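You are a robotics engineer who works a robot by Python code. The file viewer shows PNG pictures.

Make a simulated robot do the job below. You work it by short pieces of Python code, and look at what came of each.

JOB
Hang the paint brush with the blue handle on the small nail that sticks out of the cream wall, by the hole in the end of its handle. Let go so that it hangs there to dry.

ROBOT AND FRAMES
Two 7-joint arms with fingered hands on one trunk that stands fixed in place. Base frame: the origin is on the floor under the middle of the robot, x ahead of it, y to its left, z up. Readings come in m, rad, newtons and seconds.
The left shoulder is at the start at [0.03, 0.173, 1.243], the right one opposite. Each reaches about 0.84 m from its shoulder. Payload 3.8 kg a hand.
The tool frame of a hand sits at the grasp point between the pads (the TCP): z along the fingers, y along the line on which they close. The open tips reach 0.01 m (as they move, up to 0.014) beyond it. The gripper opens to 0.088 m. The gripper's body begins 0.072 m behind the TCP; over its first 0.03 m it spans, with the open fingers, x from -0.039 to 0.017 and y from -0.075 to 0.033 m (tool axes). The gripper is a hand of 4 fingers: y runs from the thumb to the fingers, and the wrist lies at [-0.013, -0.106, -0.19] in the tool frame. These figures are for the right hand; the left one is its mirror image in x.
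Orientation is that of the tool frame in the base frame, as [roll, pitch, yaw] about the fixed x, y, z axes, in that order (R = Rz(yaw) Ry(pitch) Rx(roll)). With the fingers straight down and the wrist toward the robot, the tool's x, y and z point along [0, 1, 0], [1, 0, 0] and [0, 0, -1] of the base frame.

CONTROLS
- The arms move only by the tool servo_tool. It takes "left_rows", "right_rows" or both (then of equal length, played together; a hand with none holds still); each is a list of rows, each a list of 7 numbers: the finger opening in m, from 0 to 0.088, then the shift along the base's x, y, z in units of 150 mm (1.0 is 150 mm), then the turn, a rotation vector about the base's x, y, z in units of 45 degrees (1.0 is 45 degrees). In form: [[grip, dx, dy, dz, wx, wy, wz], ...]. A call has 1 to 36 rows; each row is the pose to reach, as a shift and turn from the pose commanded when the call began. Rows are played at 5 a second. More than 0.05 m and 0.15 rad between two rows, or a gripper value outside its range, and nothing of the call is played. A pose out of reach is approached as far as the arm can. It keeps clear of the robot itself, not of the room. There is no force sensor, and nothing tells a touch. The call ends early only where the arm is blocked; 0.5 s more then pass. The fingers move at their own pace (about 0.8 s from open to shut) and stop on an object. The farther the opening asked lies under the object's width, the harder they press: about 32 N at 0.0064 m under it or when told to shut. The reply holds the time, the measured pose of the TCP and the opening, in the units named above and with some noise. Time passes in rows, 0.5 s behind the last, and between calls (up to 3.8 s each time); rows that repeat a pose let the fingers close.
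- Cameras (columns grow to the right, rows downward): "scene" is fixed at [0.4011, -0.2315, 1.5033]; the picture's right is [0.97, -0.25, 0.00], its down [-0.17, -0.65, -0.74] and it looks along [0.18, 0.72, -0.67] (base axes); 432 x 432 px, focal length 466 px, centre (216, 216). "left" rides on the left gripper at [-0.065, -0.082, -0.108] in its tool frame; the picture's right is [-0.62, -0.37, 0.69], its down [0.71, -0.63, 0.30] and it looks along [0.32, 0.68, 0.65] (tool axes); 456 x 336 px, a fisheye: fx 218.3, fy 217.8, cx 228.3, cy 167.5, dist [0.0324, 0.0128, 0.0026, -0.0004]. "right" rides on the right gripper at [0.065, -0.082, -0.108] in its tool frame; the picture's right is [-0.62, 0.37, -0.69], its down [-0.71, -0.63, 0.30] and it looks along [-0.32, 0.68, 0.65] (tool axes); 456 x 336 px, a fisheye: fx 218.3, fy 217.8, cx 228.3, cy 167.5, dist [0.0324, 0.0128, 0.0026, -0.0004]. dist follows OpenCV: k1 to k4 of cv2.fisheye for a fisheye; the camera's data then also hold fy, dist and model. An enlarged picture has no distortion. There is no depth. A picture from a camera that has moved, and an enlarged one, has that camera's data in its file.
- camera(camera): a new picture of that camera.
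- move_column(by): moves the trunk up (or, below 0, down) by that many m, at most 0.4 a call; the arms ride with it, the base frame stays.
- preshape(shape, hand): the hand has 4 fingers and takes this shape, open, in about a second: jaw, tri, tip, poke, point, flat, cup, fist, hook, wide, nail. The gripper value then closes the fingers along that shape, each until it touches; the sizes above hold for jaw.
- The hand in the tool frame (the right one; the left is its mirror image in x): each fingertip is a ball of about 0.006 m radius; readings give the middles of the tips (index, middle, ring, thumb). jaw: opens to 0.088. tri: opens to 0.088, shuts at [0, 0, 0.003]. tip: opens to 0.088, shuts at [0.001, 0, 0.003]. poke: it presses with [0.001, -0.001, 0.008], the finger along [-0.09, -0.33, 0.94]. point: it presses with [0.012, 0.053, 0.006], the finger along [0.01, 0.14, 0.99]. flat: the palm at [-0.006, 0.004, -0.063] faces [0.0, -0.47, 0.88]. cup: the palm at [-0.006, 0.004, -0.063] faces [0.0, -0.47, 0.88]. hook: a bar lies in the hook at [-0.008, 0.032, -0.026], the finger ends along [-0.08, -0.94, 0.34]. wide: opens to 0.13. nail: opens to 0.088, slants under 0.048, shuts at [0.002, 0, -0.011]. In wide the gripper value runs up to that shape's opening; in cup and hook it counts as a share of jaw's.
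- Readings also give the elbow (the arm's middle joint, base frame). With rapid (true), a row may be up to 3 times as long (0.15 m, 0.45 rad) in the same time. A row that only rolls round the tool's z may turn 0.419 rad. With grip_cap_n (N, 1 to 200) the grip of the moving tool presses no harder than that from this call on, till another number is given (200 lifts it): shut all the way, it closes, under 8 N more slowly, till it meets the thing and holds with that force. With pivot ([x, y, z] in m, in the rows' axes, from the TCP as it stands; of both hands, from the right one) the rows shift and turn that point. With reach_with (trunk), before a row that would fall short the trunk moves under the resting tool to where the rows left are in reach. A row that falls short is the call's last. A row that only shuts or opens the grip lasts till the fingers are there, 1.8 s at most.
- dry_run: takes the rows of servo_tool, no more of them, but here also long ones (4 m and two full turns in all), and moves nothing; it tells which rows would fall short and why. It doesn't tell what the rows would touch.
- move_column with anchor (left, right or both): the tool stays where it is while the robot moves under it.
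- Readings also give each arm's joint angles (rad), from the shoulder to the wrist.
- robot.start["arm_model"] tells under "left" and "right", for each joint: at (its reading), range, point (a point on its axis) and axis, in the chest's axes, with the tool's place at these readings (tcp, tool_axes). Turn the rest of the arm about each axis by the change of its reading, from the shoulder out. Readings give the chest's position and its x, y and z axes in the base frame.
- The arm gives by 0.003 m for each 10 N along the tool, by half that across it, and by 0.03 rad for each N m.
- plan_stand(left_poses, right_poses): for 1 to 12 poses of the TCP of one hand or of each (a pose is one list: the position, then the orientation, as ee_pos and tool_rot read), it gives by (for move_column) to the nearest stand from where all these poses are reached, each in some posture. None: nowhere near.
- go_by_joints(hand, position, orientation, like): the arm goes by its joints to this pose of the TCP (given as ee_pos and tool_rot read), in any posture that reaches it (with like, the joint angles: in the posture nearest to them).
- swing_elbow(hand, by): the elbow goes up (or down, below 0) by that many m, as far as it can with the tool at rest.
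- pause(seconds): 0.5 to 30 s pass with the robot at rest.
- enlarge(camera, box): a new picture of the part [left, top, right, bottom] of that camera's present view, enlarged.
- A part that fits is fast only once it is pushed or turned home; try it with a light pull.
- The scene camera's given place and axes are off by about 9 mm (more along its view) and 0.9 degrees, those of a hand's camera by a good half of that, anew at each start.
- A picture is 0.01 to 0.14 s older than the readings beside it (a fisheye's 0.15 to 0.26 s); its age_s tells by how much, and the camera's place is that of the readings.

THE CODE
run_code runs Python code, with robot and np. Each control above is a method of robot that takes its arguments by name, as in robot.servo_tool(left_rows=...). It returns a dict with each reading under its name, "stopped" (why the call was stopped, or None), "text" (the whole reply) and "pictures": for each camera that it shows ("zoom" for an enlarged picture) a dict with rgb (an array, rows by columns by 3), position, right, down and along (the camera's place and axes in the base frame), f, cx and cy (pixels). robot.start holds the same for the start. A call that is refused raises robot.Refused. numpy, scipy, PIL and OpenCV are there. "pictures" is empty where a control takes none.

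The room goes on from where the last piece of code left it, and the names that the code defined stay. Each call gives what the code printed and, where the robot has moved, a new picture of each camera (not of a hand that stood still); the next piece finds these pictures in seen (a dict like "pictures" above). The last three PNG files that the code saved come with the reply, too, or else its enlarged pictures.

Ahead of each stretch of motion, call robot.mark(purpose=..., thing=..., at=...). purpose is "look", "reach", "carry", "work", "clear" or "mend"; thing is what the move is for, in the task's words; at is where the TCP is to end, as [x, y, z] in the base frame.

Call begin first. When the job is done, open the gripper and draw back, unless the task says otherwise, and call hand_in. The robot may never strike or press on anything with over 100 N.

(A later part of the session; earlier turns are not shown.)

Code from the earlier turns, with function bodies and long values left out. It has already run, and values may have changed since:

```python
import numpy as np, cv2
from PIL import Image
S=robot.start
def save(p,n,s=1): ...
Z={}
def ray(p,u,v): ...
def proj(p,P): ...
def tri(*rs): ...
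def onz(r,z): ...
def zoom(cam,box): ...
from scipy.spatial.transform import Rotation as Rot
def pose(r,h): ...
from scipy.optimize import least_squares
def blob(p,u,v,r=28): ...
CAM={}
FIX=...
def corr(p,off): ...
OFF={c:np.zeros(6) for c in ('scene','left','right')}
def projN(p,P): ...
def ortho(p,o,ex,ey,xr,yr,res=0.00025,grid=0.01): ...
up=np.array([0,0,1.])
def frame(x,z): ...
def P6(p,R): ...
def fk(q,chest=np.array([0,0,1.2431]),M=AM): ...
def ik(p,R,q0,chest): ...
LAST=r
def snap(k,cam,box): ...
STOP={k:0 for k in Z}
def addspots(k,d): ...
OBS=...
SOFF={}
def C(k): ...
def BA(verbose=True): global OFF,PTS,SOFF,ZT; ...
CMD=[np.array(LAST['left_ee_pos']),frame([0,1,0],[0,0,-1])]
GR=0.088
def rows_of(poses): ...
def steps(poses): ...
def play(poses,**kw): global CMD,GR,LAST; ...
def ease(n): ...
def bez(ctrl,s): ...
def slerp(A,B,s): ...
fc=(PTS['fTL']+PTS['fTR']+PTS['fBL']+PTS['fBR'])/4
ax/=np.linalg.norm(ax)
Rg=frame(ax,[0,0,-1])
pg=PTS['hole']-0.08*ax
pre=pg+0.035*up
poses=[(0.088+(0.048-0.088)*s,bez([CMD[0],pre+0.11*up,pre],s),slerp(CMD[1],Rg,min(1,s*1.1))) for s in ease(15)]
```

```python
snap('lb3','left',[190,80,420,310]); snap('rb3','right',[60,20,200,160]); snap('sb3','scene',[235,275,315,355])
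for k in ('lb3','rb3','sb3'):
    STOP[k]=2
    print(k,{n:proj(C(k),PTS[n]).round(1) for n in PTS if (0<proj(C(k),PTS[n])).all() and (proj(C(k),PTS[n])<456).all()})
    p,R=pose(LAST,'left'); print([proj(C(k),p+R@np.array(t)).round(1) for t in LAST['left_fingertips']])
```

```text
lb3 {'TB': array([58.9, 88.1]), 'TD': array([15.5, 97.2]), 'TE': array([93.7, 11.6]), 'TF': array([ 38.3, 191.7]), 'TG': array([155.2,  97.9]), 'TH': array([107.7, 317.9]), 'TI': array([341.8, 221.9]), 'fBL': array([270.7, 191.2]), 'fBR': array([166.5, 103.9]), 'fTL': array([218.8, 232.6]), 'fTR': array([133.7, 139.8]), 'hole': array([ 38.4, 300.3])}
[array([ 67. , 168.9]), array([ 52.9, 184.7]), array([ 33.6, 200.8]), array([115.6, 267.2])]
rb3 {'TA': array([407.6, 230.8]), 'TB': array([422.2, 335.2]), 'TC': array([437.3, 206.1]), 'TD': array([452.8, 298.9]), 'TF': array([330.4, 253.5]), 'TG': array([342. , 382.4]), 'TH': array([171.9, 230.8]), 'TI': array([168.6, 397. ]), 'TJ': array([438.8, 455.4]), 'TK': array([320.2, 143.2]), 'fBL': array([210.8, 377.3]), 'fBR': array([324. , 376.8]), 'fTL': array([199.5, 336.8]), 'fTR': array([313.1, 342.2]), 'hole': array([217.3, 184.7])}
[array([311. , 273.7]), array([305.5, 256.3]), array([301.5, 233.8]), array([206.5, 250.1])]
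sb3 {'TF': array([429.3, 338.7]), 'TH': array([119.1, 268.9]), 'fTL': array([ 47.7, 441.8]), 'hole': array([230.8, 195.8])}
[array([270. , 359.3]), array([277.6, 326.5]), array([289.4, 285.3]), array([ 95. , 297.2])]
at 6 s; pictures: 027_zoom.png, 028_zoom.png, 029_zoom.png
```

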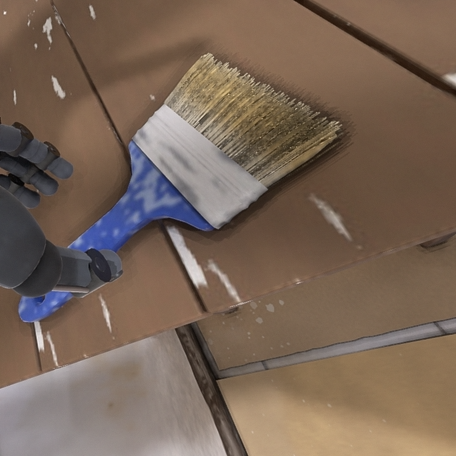

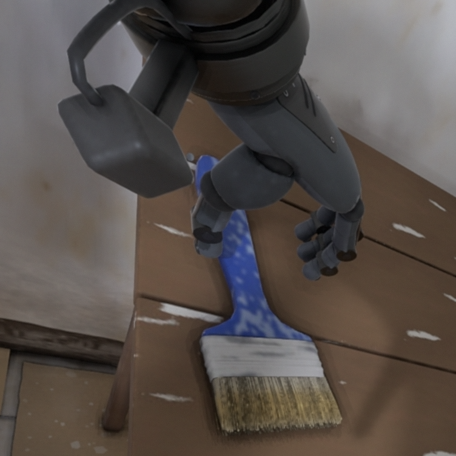

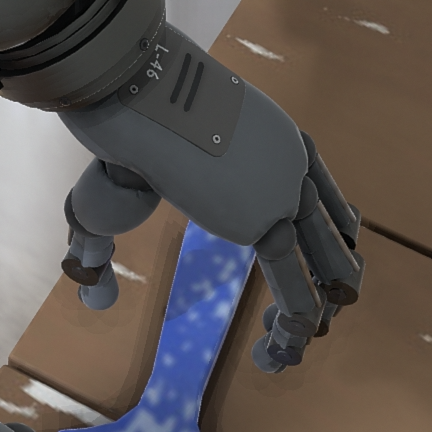

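```python
addspots('lb3',dict(B=(58,87),D=(14,96),E=(92,12),G=(152,97),H=(105,313),I=(331,217)))
addspots('sb3',dict(F=(427,339)))
OBS+=[('fTL','lb3',(216,229),2.5),('fTR','lb3',(132,139),2),('fBL','lb3',(266,188),2.5),('fBR','lb3',(165,104),2)]
p,R=pose(LAST,'left'); tl=[p+R@np.array(t) for t in LAST['left_fingertips']]
STOP['rb3']=1
FIX+=[(tl[0],'sb3',(269,356),4),(tl[3],'sb3',(99,292),4),(tl[0],'rb3',(312,271),2.5),(tl[1],'rb3',(306,253),2.5),(tl[2],'rb3',(303,232),2.5),(tl[3],'rb3',(208,247),2.5),
(tl[0],'lb3',(64,169),2),(tl[1],'lb3',(49,185),2),(tl[2],'lb3',(31,199),2),(tl[3],'lb3',(112,265),3)]
BA()
fc=(PTS['fTL']+PTS['fTR']+PTS['fBL']+PTS['fBR'])/4
ax=PTS['hole']-fc; ax[2]=0; ax/=np.linalg.norm(ax); ay=np.cross(up,ax); print(ax)
ims=[ortho(C(k),PTS['hole'],ax,ay,(-0.15,0.04),(-0.03,0.03),res=0.0002) for k in ('rb2','lb2','lb3','sb')]
Image.fromarray(np.vstack(ims)).save('o.png')
```

```text
fTL lh [-2.3232 -3.1208]
fix lt (340, 373) [-9.6015  0.5327]
cost 24.705362267877234 279 ZT 0.7187605739836128 0.001182451892566321
scene [-0.0094  0.0059 -0.0013 -0.0014  0.0048 -0.0089] [0.0021 0.0018 0.0014 0.0022 0.0028 0.0022]
left [-0.0034  0.0006  0.0002 -0.0054 -0.0067  0.0053] [0.0007 0.0007 0.001  0.0026 0.002  0.0022]
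right [ 0.0018 -0.0018 -0.0055 -0.0019 -0.0028  0.001 ] [0.0008 0.0009 0.0012 0.0027 0.0024 0.0024]
('left', 0) [-0.0007 -0.0004  0.0002  0.0004 -0.0004 -0.0007]
('left', 1) [ 0.0001  0.0002  0.0001 -0.0005 -0.0002  0.0007]
('left', 2) [ 0.0005  0.0002 -0.0003 -0.0001  0.0004  0.0001]
('right', 0) [-0.0003 -0.0003 -0.0001  0.0002 -0.0008 -0.    ]
('right', 1) [ 0.0003  0.0002  0.0001 -0.0002  0.0007  0.0001]
base [0.7582 0.4761 1.0214] [0.0013 0.001  0.0011]
fBL [0.5443 0.1749 0.7291] [0.0009 0.0006 0.0017]
fBR [0.6036 0.1354 0.7311] [0.001  0.0006 0.0015]
fTL [0.5598 0.1983 0.7277] [0.001  0.0006 0.0017]
fTR [0.6193 0.159  0.73  ] [0.0011 0.0006 0.0015]
head [0.729  0.447  1.0314] [0.0011 0.0009 0.001 ]
hole [0.6542 0.2781 0.7303] [0.0014 0.0008 0.0019]
[0.546  0.8378 0.    ]
at 6 s; pictures: o.png
```

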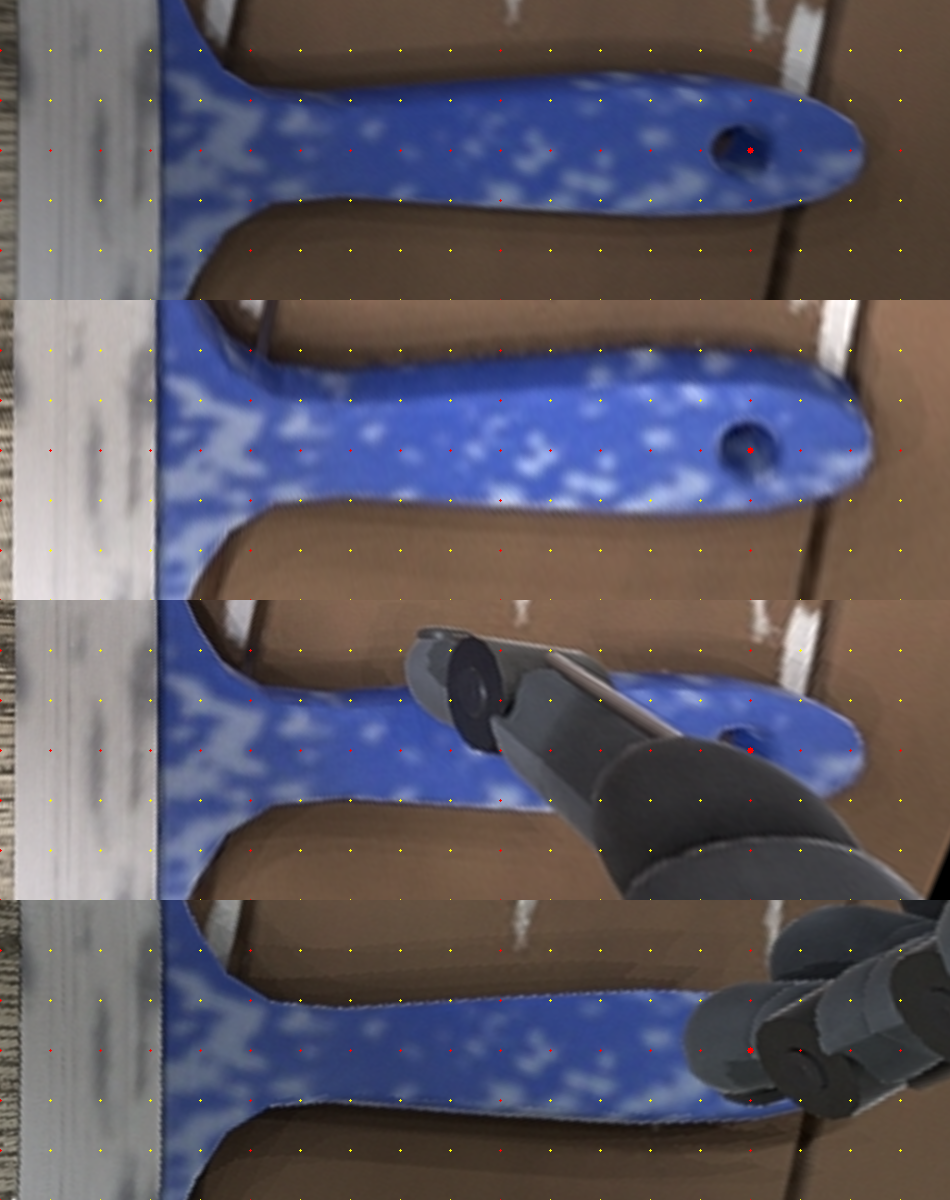

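```python
Rg=frame(ax,[0,0,-1]); pg=PTS['hole']-0.080*ax; pg[2]=0.7295
pg+=np.array([0.0003,0,0])
print(pg,CMD[0])
poses=[(0.048+(0.038-0.048)*s,CMD[0]+(pg-CMD[0])*s,slerp(CMD[1],Rg,s)) for s in ease(5)]
poses+=[(0.038,pg,Rg),(0.0,pg,Rg),(0.0,pg,Rg)]
robot.mark(purpose='reach',thing='paint brush with the blue handle',at=[float(v) for v in pg])
r=play(poses,grip_cap_n=22)
snap('lg','left',[130,120,330,320]); snap('rg','right',[70,55,170,155]); snap('sg','scene',[232,290,304,362])
```

```text
[0.6108 0.2111 0.7295] [0.6106 0.2115 0.7681]
steps (np.float64(0.011937789092533147), 0.000431403617689369)
stopped None t 8.6 pos [0.61   0.2111 0.7328] err [-0.0008  0.      0.0033] roterr [-0.0014  0.0016  0.0038] grip 0.0161
tips [[-0.005, 0.0142, 0.0031], [0.0088, 0.0134, 0.0046], [0.0233, 0.0128, 0.0005], [0.0004, -0.0167, 0.0024]] q [0.337, 1.084, 0.126, 1.358, 0.302, 0.216, -1.257] chest [-0.0055, 0.0109, 1.0449]
at 9 s; pictures: scene, left, 031_zoom.png, 032_zoom.png, 033_zoom.png
```

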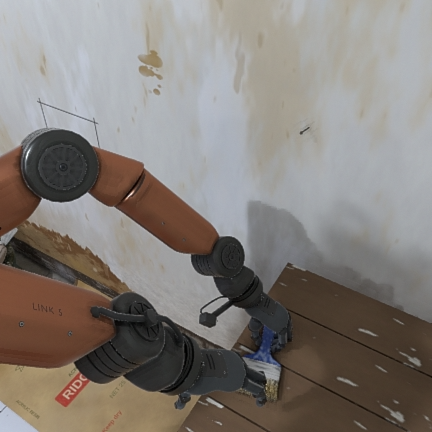

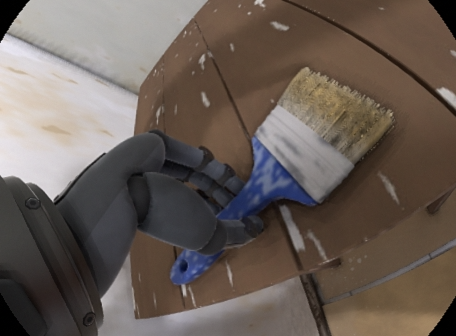

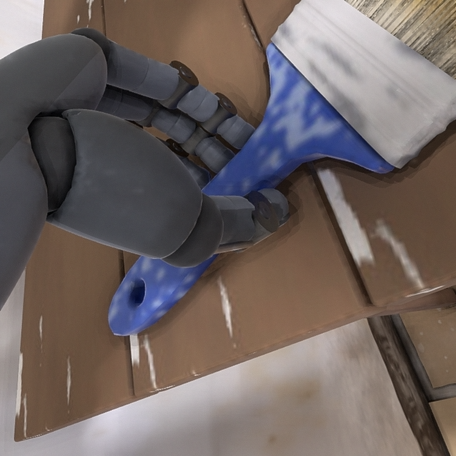

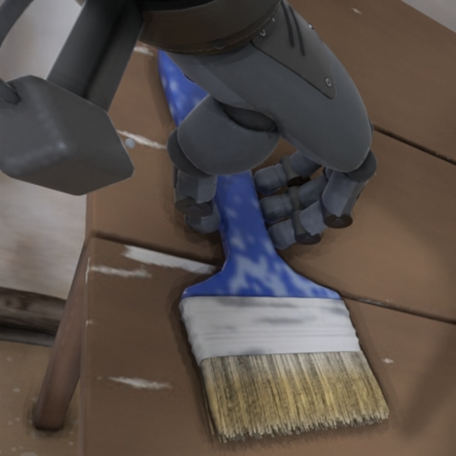

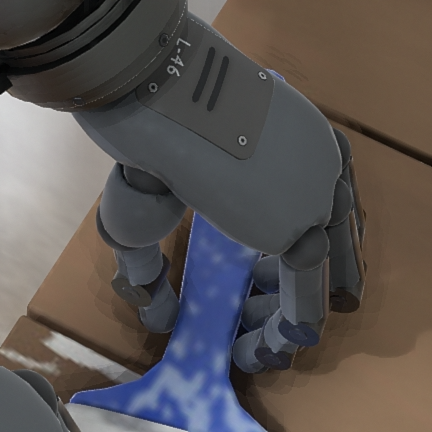

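```python
print(LAST['text'])
for k in ('lg','rg','sg'): STOP[k]=3
snap('lg2','left',[205,165,285,245]); snap('lg3','left',[160,238,216,294]); snap('rg2','right',[100,80,156,136])
for k in ('lg2','lg3','rg2'): STOP[k]=3
p,R=pose(LAST,'left'); tl=[p+R@np.array(t) for t in LAST['left_fingertips']]
print(np.array(tl))
for k in ('lg','rg','sg'):
    print(k,{n:proj(C(k),PTS[n]).round(1) for n in PTS if (0<proj(C(k),PTS[n])).all() and (proj(C(k),PTS[n])<456).all()},[proj(C(k),t).round(1) for t in tl])
```

```text
time_s: 8.6
left_ee_pos: [0.61, 0.2111, 0.7328]
left_tool_rot: [-3.141, 0.002, 0.997]
left_grip_width: 0.0161
left_shape: jaw
left_fingertips: [[-0.005, 0.0142, 0.0031], [0.0088, 0.0134, 0.0046], [0.0233, 0.0128, 0.0005], [0.0004, -0.0167, 0.0024]]
left_joint angles: [0.337, 1.084, 0.126, 1.358, 0.302, 0.216, -1.257]
left_elbow: [0.3165, 0.3048, 1.1238]
right_ee_pos: [0.4703, 0.0468, 0.916]
right_tool_rot: [3.139, 0.002, 1.57]
right_grip_width: 0.0878
right_shape: jaw
right_fingertips: [[0.0043, 0.0487, 0.0026], [-0.0089, 0.0499, 0.0025], [-0.0229, 0.0496, 0.0], [0.0, -0.0503, 0.001]]
right_joint angles: [-1.058, 0.778, -0.654, 1.99, -1.011, 0.202, 1.499]
right_elbow: [0.1696, -0.0538, 1.3087]
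left joints allow a turn about the tool's z of: [0.873, -1.745]
trunk travel left (down, up): [-0.05, 0.54]
chest position: [-0.0055, 0.0109, 1.0449]
chest axes: [[1.0, 0.0001, 0.0054], [0.0, 1.0, -0.0098], [-0.0054, 0.0098, 0.9999]]
[[0.6192 0.1992 0.7297]
 [0.626  0.2112 0.7282]
 [0.6334 0.2237 0.7322]
 [0.5962 0.2205 0.7304]]
lg {'TA': array([88.1, 85.4]), 'TC': array([55.4, 84.1]), 'TF': array([150.2, 126.9]), 'TH': array([232.8, 312.7]), 'TK': array([ 52.3, 215.8]), 'fTL': array([391.9, 176.7]), 'fTR': array([275.9,  41.4]), 'hole': array([137. , 286.2])} [array([246. , 135.2]), array([228.2, 160.3]), array([200.5, 182.5]), array([270.8, 206.3])]
rg {'TF': array([367. , 173.3]), 'TG': array([384.2, 362.2]), 'TH': array([135.9, 141.2]), 'TI': array([131.8, 384.5]), 'TK': array([352.5,  11.6]), 'fBL': array([193.1, 355.7]), 'fBR': array([357.9, 354.5]), 'fTL': array([176.4, 296.5]), 'fTR': array([342.1, 303.6]), 'hole': array([202.3,  73.7])} [array([278.4, 238.1]), array([268.1, 213.9]), array([261.6, 182.1]), array([204. , 218.1])]
sg {'TH': array([150.4, 209. ]), 'fTL': array([ 70.9, 401.1]), 'hole': array([274.5, 128. ])} [array([253.5, 354.4]), array([260.8, 319.8]), array([270.9, 274.4]), array([162. , 310.4])]
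at 9 s; pictures: 035_zoom.png, 036_zoom.png, 037_zoom.png
```

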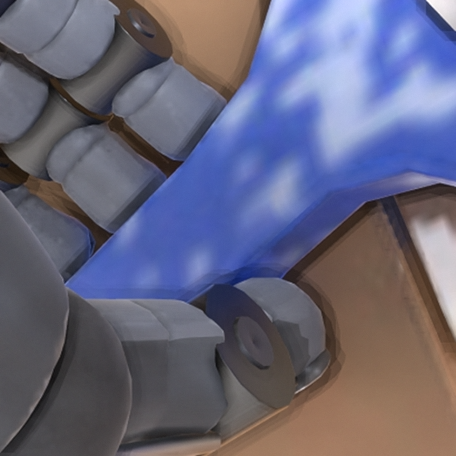

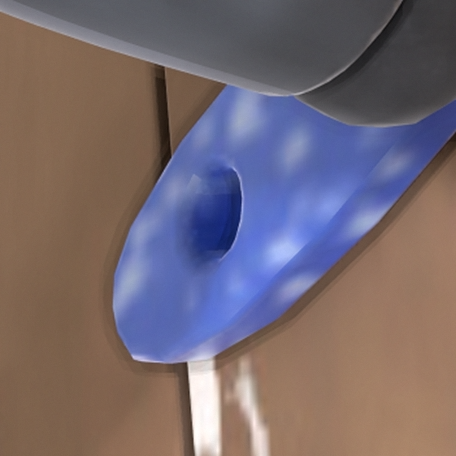

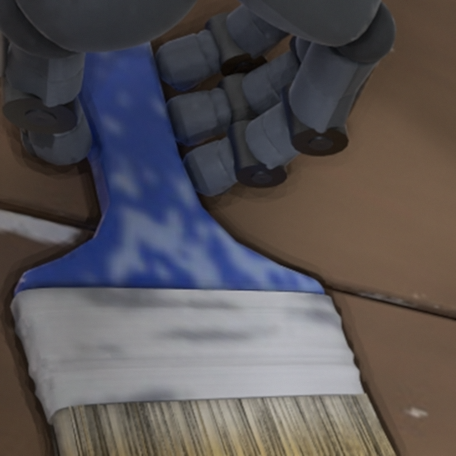

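```python
snap('sg2','scene',[245,322,293,370]); STOP['sg2']=3
snap('rg3','right',[105,85,145,125]); STOP['rg3']=3
def overlay(k,pts,rad=0.006,s=2):
    c=C(k); im=cv2.resize(np.asarray(c['rgb']).astype(np.uint8),None,fx=s,fy=s,interpolation=cv2.INTER_CUBIC)
    im=(255*(im/255.)**0.7).astype(np.uint8)
    for P_ in pts:
        d=P_-c['position']; d/=np.linalg.norm(d); a=np.cross(d,up); a/=np.linalg.norm(a); b=np.cross(d,a)
        th=np.linspace(0,2*np.pi,24)[:,None]
        for uv in projN(c,P_+rad*(np.cos(th)*a+np.sin(th)*b)): cv2.circle(im,tuple(int(round(x*s)) for x in uv),1,(255,0,0),-1)
    return im
for k in ('lg2','rg3','sg2'): Image.fromarray(overlay(k,tl)).save(k+'.png')
```

```text
at 9 s; pictures: lg2.png, rg3.png, sg2.png
```

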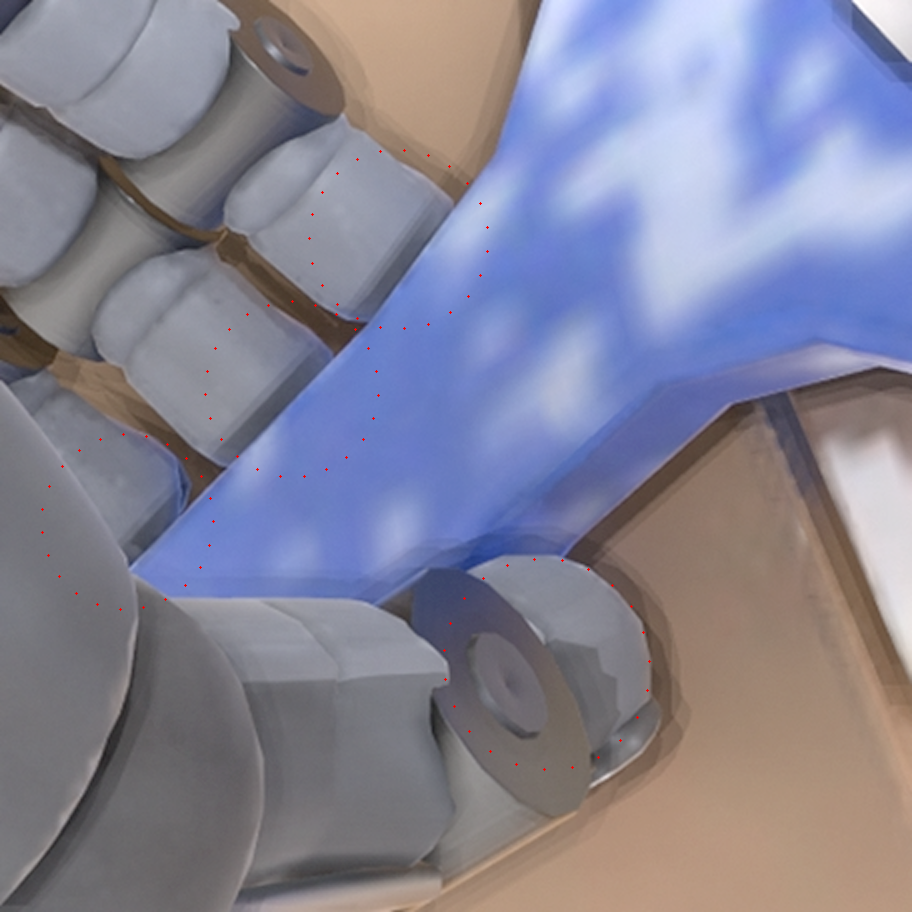

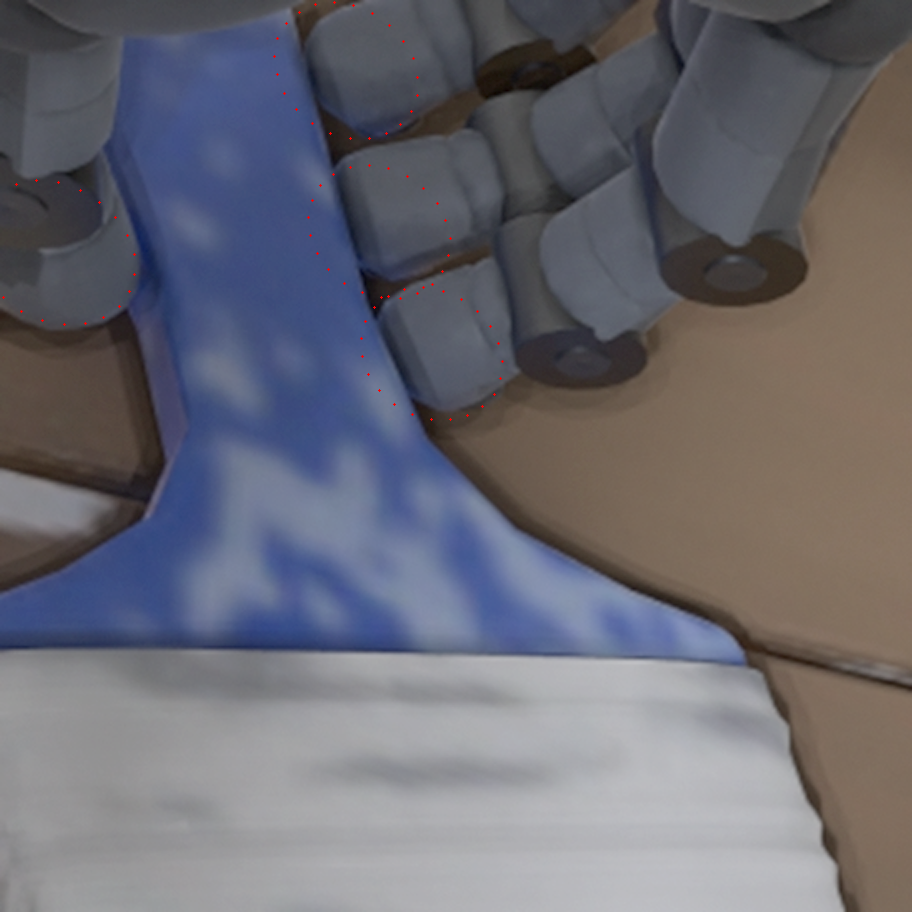

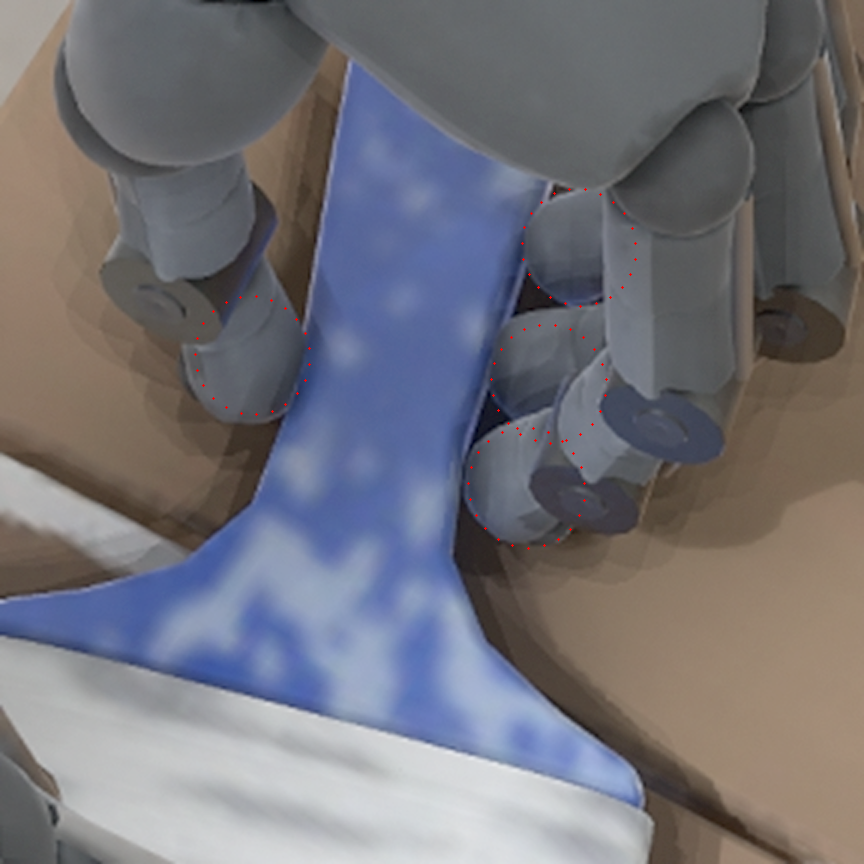

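```python
print(tri(ray(C('lg2'),199,264),ray(C('rg3'),97.5,112.5),ray(C('sg2'),171.5,174)))
print(tri(ray(C('lg2'),251.5,167.5),ray(C('rg3'),145,177.5),ray(C('sg2'),181,231.5)))
nd=PTS['head']-PTS['base']; print(nd,np.linalg.norm(nd)); nw=-nd*[1,1,0]; nw/=np.linalg.norm(nw)
robot.mark(purpose='carry',thing='paint brush with the blue handle',at=[float(v) for v in PTS['base']-0.02*nw-0.08*up])
poses=[(0.0,CMD[0]+0.05*up*s,CMD[1]) for s in ease(6)]
r=play(poses)
snap('ll','left',[130,50,410,330]); snap('rl','right',[70,30,200,160]); snap('sl','scene',[232,270,312,350])
for k in ('ll','rl','sl'): STOP[k]=4
```

```text
(array([0.6042, 0.2156, 0.737 ]), [0.0004, 0.0002, 0.0005])
(array([0.6022, 0.2028, 0.7359]), [0.0003, 0.0004, 0.0005])
[-0.0292 -0.0292  0.0101] 0.042478814468734985
steps (np.float64(0.012500000000000067), 0.0)
stopped None t 10.3 pos [0.6123 0.2097 0.7794] err [ 0.0015 -0.0014 -0.0001] roterr [0.0003 0.0041 0.0028] grip 0.0123
tips [[-0.0037, 0.012, 0.003], [0.0088, 0.0104, 0.0028], [0.0224, 0.0096, 0.0002], [-0.0028, -0.0143, 0.0017]] q [0.309, 0.96, 0.106, 1.426, 0.3, 0.269, -1.211] chest [0.0013, 0.0001, 1.0447]
at 10 s; pictures: scene, left, 041_zoom.png, 042_zoom.png, 043_zoom.png
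```

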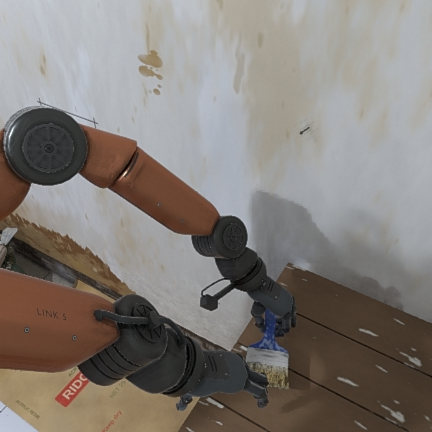

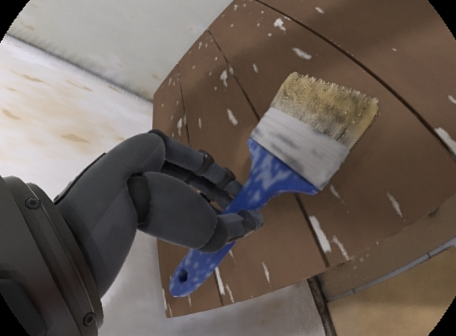

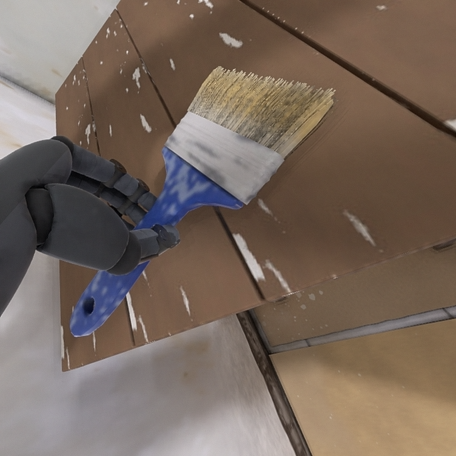

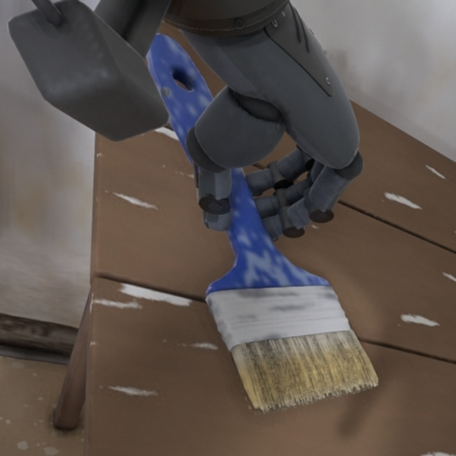

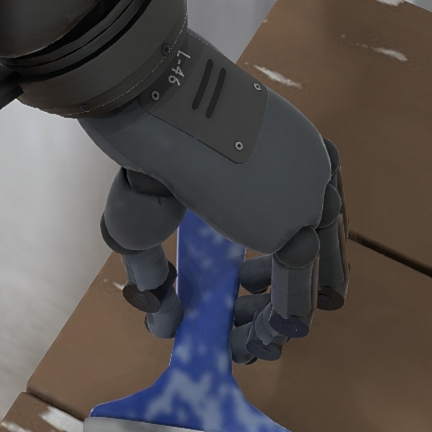

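```python
snap('ll2','left',[205,165,285,245]); snap('ll3','left',[155,248,211,304]); snap('rl2','right',[105,70,161,126])
for k in ('ll2','ll3','rl2'): STOP[k]=4
p,R=pose(LAST,'left')
F={'hole':tri(ray(C('ll'),89,305),ray(C('rl'),183,78)),
'fTL':tri(ray(C('ll'),245,204),ray(C('rl'),207,293),ray(C('sl'),89,416)),
'fTR':tri(ray(C('ll'),166,146),ray(C('rl'),330,286)),
'fBL':tri(ray(C('ll'),283,159),ray(C('rl'),231,347)),
'fBR':tri(ray(C('ll'),189,112),ray(C('rl'),350,329))}
for n,(P_,e) in F.items(): print(n,P_,R.T@(P_-p),e)
def kabsch(A,B):
    a,b=A.mean(0),B.mean(0); U,_,Vt=np.linalg.svd((B-b).T@(A-a)); D=np.diag([1,1,np.linalg.det(U@Vt)]); R_=U@D@Vt
    return R_,b-R_@a
MOD={n:Rg.T@(PTS[n]-PTS['hole']) for n in F}
Rb,tb=kabsch(np.array([MOD[n] for n in F]),np.array([R.T@(F[n][0]-p) for n in F]))
print(Rb,tb,np.degrees(Rot.from_matrix(Rb).as_euler('xyz')))
```

```text
hole [0.63   0.2743 0.7933] [ 0.0638 -0.0203 -0.014 ] [0.0003, 0.0003]
fTL [0.5617 0.187  0.7753] [-0.0466 -0.0301  0.0043] [0.0006, 0.0009, 0.0015]
fTR [0.6264 0.1588 0.7757] [-0.0351  0.0395  0.0037] [0.0003, 0.0003]
fBL [0.5512 0.1604 0.771 ] [-0.0745 -0.0245  0.0087] [0.0, 0.0]
fBR [0.6153 0.133  0.7755] [-0.0627  0.0442  0.0039] [0.0004, 0.0004]
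[[ 0.9663  0.2105  0.148 ]
 [-0.2105  0.9775 -0.0158]
 [-0.148  -0.0159  0.9889]] [ 0.0715 -0.0206 -0.0151] [ -0.9228   8.5123 -12.2895]
at 10 s; pictures: 045_zoom.png, 046_zoom.png, 047_zoom.png
```

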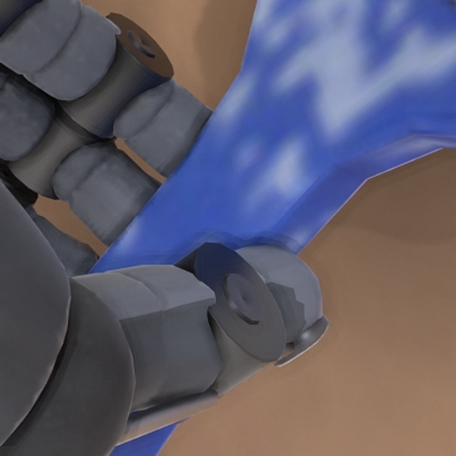

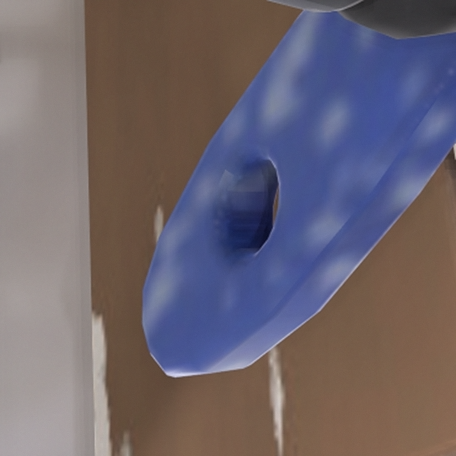

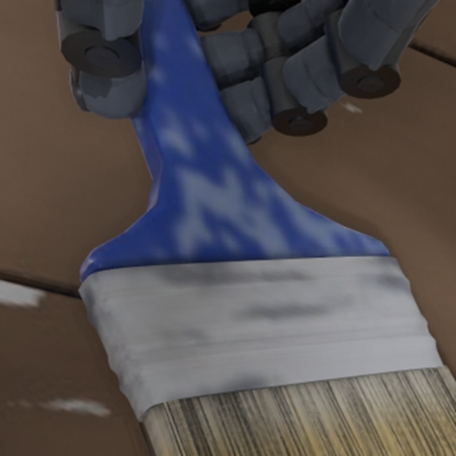

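```python
snap('sl2','scene',[248,310,296,358]); STOP['sl2']=4
tl=[p+R@np.array(t) for t in LAST['left_fingertips']]
for k in ('ll2','rl2','sl2'): Image.fromarray(overlay(k,tl)).save(k+'.png')
```

```text
at 10 s; pictures: ll2.png, rl2.png, sl2.png
```

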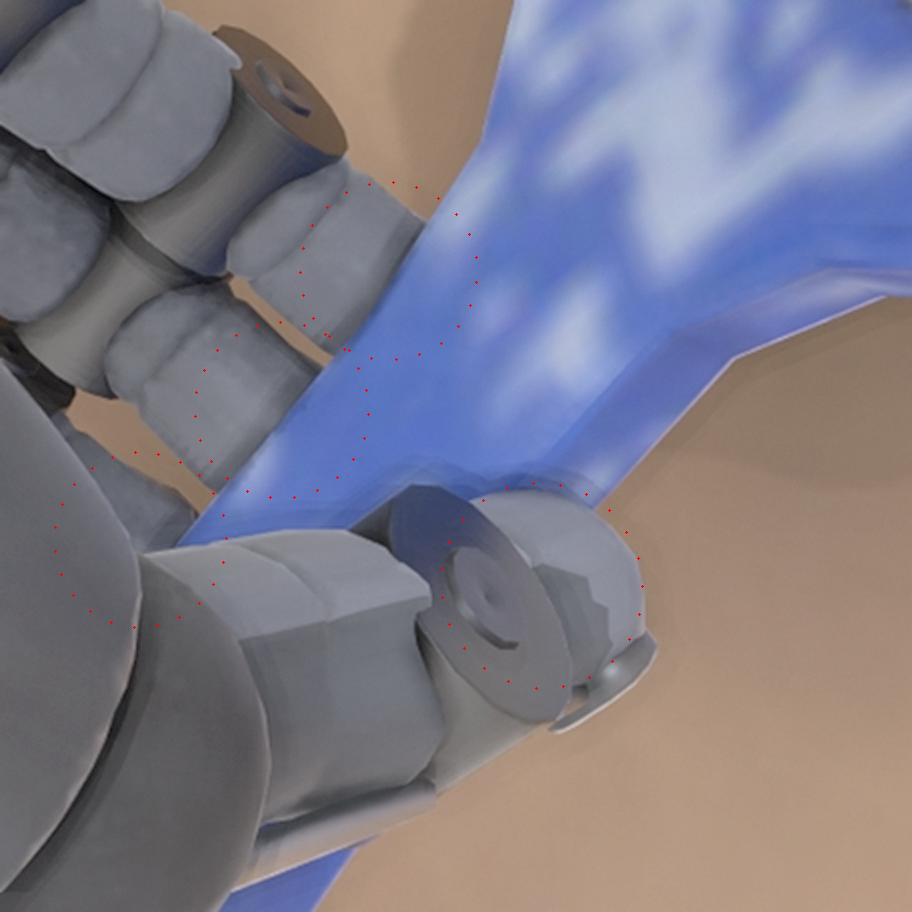

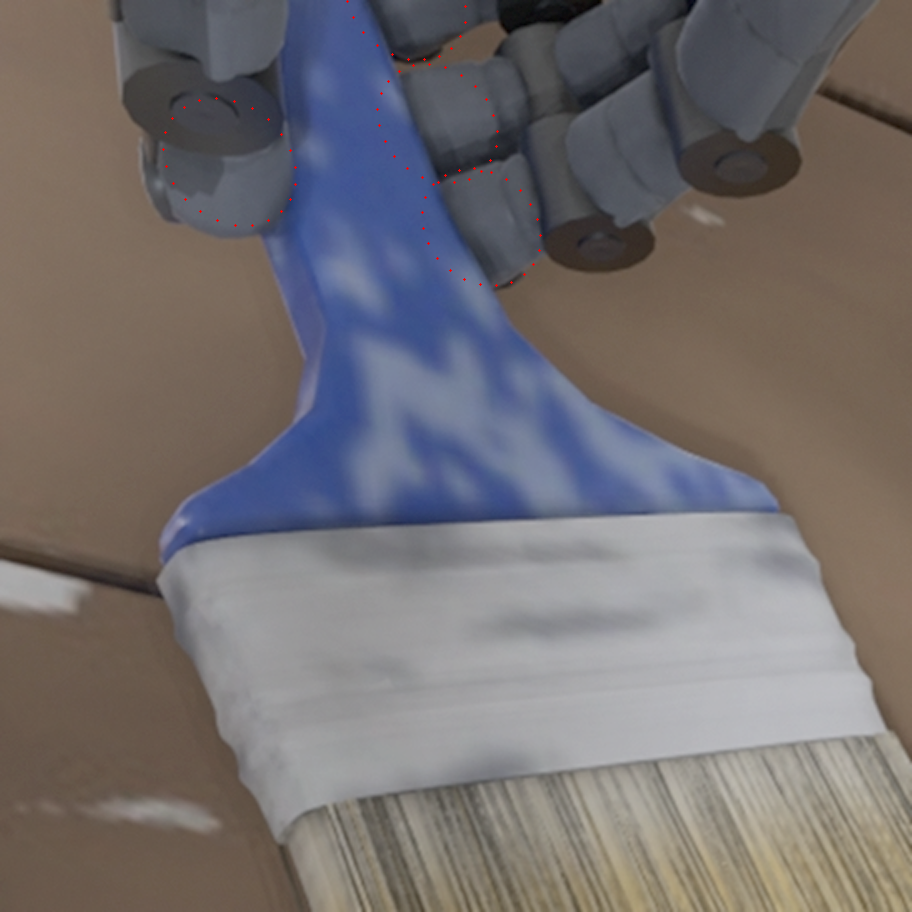

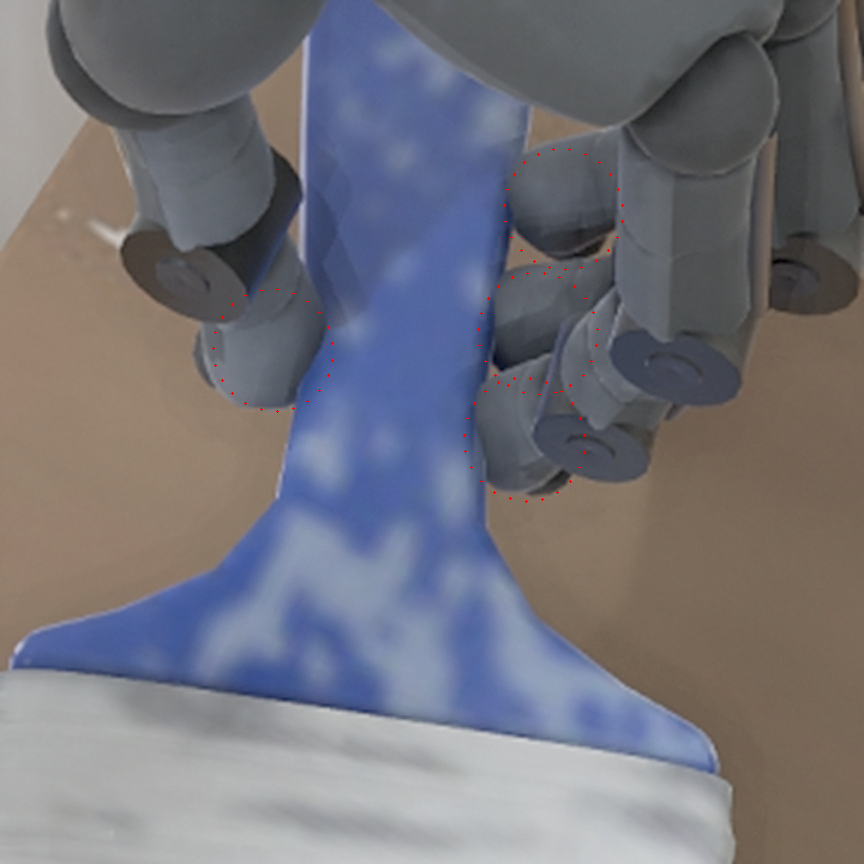

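```python
# texture points of the top face, in the brush frame (origin: hole's top rim, x to the tip, z into the table)
MOD['s1']=np.array([-0.0755,-0.0042,0.0]); MOD['s2']=np.array([-0.0882,0.0012,0.0])
def fitbrush(obs,p,R,x0):
    def res(x):
        Rb=Rot.from_rotvec(x[:3]).as_matrix(); r=[]
        for n,k,uv,s in obs: r+=list((proj(C(k),p+R@(Rb@MOD[n]+x[3:]))-uv)/s)
        return np.array(r)
    s=least_squares(res,x0,loss='soft_l1'); print(s.fun.round(1))
    return Rot.from_rotvec(s.x[:3]).as_matrix(),s.x[3:],s.x
obs=[('hole','ll3',(244,208),6),('hole','rl',(183,78),2),('fTL','ll',(245,204),2),('fTL','rl',(207,293),2),('fTL','sl',(89,416),3),
('fTR','ll',(166,146),2),('fTR','rl',(330,286),2),('fTR','sl2',(362,387),5),('fBL','ll',(283,159),2),('fBL','rl',(231,347),2),('fBR','ll',(189,112),2),('fBR','rl',(350,329),2),
('s1','sl2',(175,163),4),('s1','rl2',(157,75),4),('s2','sl2',(191,220),4),('s2','rl2',(200,130),4),('s2','ll2',(248,152),5)]
Rb,tb,xb=fitbrush(obs,p,R,np.r_[Rot.from_matrix(Rb).as_rotvec(),tb])
print(tb,np.degrees(Rot.from_matrix(Rb).as_euler('xyz')))
RB=frame(up,nw); Rh=RB@Rb.T
pre=PTS['head']-0.045*nw-Rh@tb
print(pre,Rh)
body=[tb+Rb@np.array(v) for v in [(0.024,0,0.01),(-0.183,0.039,0.015),(-0.183,-0.039,0.015),(0,0,0.01)]]+[np.array(v) for v in [(-0.09,-0.1,-0.108),(0.023,0.03,0.01),(0,0.05,-0.01)]]
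n=20; t=np.arange(1,n+1)/n; e=ease(n)
c0=CMD[0]
poses=[(0.0,bez([c0,c0+0.11*up,pre-0.07*nw,pre],s),slerp(CMD[1],Rh,(1-np.cos(np.pi*min(1,tt/0.85)))/2)) for s,tt in zip(e,t)]
WALL=PTS['base']@nw
for g,p_,R_ in poses:
    B=np.array([p_+R_@b for b in body]); print(p_,'table',round(B[:,2].min()-ZT,3),'wall',round(WALL-(B@nw).max(),3))
print(steps(poses),robot.dry_run(left_rows=rows_of(poses+[(0,pre+0.07*nw,Rh)]))['text'])
```

```text
[ 0.3  0.1 -0.1 -2.  -0.1  0.  -0.4 -0.7 -1.3  1.5 -0.1 -0.4  0.7 -0.2  0.6  1.3  0.2 -0.6 -0.3 -1.6  0.4 -0.3  0.5  0.2  0.5  0.5 -1.2 -1.8  1.9
  1.2  0.4 -1.   1.   0.4]
[ 0.0753 -0.0157 -0.0061] [ 0.8346  4.0077 -9.8813]
[0.6994 0.4138 0.9543] [[ 0.1689  0.6775  0.7159]
 [-0.0752 -0.7154  0.6947]
 [ 0.9828 -0.1712 -0.0699]]
[0.6109 0.2111 0.7815] table 0.039 wall 0.198
[0.6109 0.2114 0.7875] table 0.042 wall 0.198
[0.6112 0.2124 0.7971] table 0.045 wall 0.197
[0.6119 0.2151 0.8098] table 0.049 wall 0.195
[0.6133 0.2201 0.8249] table 0.053 wall 0.192
[0.6156 0.2284 0.8416] table 0.059 wall 0.187
[0.619  0.2401 0.8591] table 0.065 wall 0.181
[0.6237 0.2554 0.8765] table 0.073 wall 0.174
[0.6295 0.2736 0.8931] table 0.08 wall 0.166
[0.6366 0.2939 0.9081] table 0.089 wall 0.156
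[0.6445 0.3151 0.9212] table 0.098 wall 0.146
[0.653  0.336  0.9319] table 0.106 wall 0.136
[0.6618 0.3553 0.9402] table 0.114 wall 0.125
[0.6704 0.3722 0.9462] table 0.12 wall 0.115
[0.6784 0.3862 0.9502] table 0.125 wall 0.106
[0.6856 0.397  0.9525] table 0.128 wall 0.094
[0.6914 0.4048 0.9537] table 0.129 wall 0.083
[0.6958 0.41   0.9542] table 0.13 wall 0.077
[0.6985 0.4129 0.9543] table 0.13 wall 0.073
[0.6994 0.4138 0.9543] table 0.13 wall 0.071
(np.float64(0.026232573511783534), 0.14229227459950625) every row is in reach
left fingertips at the last pose, as now bent (base frame): [[0.759, 0.456, 0.949], [0.761, 0.456, 0.961], [0.76, 0.454, 0.975], [0.741, 0.474, 0.955]]
at 10 s; pictures: scene
```

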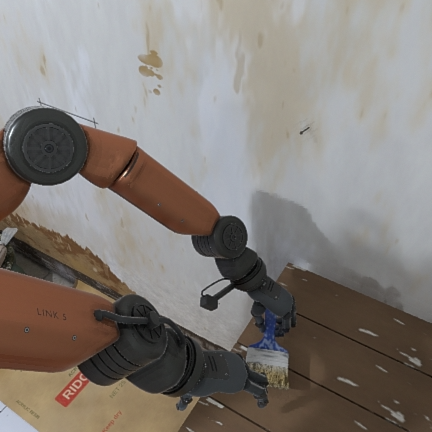

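```python
robot.mark(purpose='carry',thing='paint brush with the blue handle',at=[float(v) for v in pre+0.065*nw])
r=play(poses)
u,v=proj(corr(S['pictures']['scene'],OFF['scene']),PTS['head']-0.022*nw)
snap('sp','scene',[u-36,v-30,u+36,v+42]); snap('lp','left',[150,225,250,325])
STOP['sp']=STOP['lp']=5
```

```text
steps (np.float64(0.026232573511783534), 0.14229227459950625)
stopped None t 14.8 pos [0.7002 0.413  0.955 ] err [ 0.0008 -0.0008  0.0007] roterr [-0.0023 -0.0003  0.0014] grip 0.0122
tips [[-0.0037, 0.0117, 0.0031], [0.0088, 0.0104, 0.0028], [0.0229, 0.0117, 0.0003], [0.0002, -0.0156, 0.0016]] q [0.211, 0.826, -0.258, 1.51, -0.358, -0.712, -1.569] chest [0.0004, 0.0004, 1.0428]
at 15 s; pictures: scene, left, 052_zoom.png, 053_zoom.png
```

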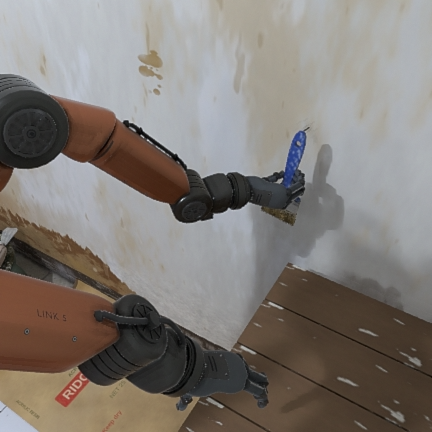

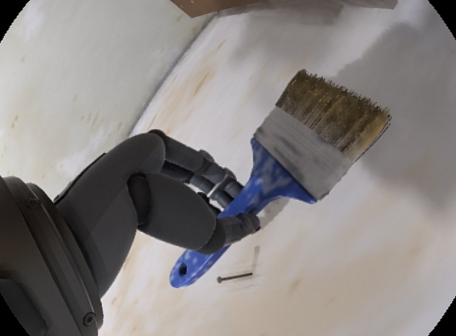

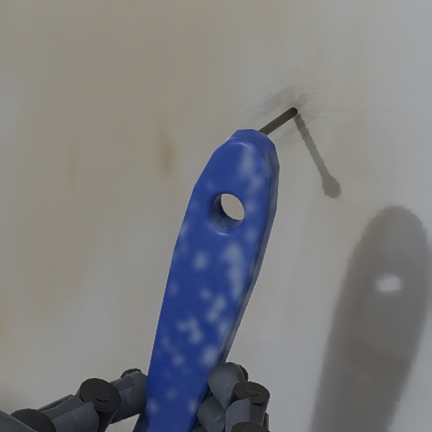

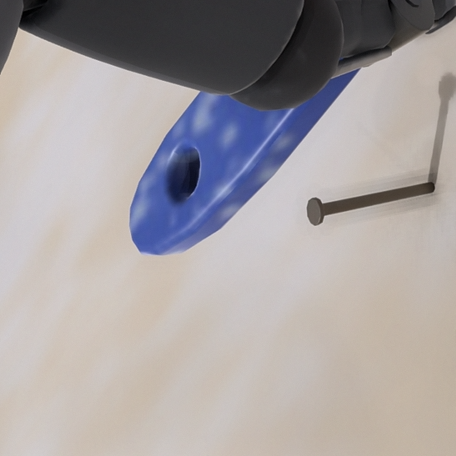

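```python
snap('lp2','left',[160,245,216,301]); snap('lp3','left',[240,100,370,230]); snap('sp2','scene',[250,160,322,232])
for k in ('lp2','lp3','sp2'): STOP[k]=5
print({a:b for a,b in Z['sp'].items() if a!='rgb'})
```

```text
{'position': array([ 0.4011, -0.2315,  1.5033]), 'right': array([ 0.9694, -0.2453,  0.    ]), 'down': array([-0.1652, -0.6528, -0.7393]), 'along': array([ 0.1814,  0.7167, -0.6734]), 'f': 2799.0, 'cx': -264.0, 'cy': 642.0, 'age_s': 0.022}
at 15 s; pictures: 055_zoom.png, 056_zoom.png, 057_zoom.png
```

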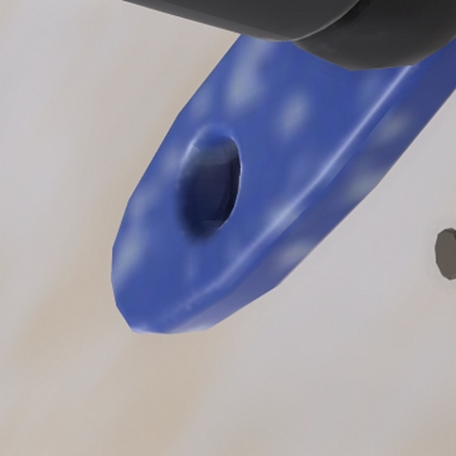

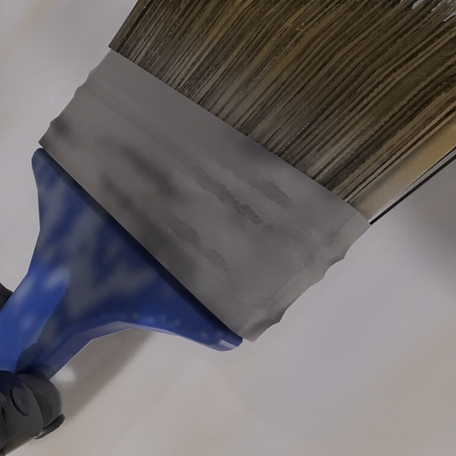

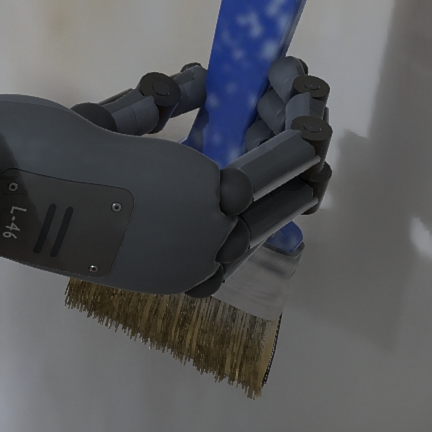

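```python
def crop(k,u,v,r=40,s=8,marks=(),gam=0.7):
    im=np.asarray(Z[k]['rgb']).astype(np.uint8); u0,v0=int(u-r),int(v-r)
    M=np.array([[s,0,-u0*s+(s-1)/2],[0,s,-v0*s+(s-1)/2]],float)
    c=cv2.warpAffine(im,M,(2*r*s,2*r*s),flags=cv2.INTER_CUBIC); c=(255*(c/255.)**gam).astype(np.uint8)
    for g in range(0,1000,10):
        if u0<g<u0+2*r: cv2.line(c,((g-u0)*s,0),((g-u0)*s,8),(255,0,0)); cv2.putText(c,str(g),((g-u0)*s-14,22),0,0.45,(255,0,0))
        if v0<g<v0+2*r: cv2.line(c,(0,(g-v0)*s),(8,(g-v0)*s),(255,0,0)); cv2.putText(c,str(g),(10,(g-v0)*s+4),0,0.45,(255,0,0))
    for m,col in marks:
        for uv in np.atleast_2d(m): cv2.circle(c,(int(round((uv[0]-u0)*s)),int(round((uv[1]-v0)*s))),2,col,-1)
    return c
Image.fromarray(np.hstack([crop('sp',228,212,40,8),crop('lp2',195,197,64,5)])).save('a.png')
Image.fromarray(np.hstack([crop('lp',316,211,20,16),crop('sn',187,228,20,16)])).save('b.png')
```

```text
at 15 s; pictures: a.png, b.png
```

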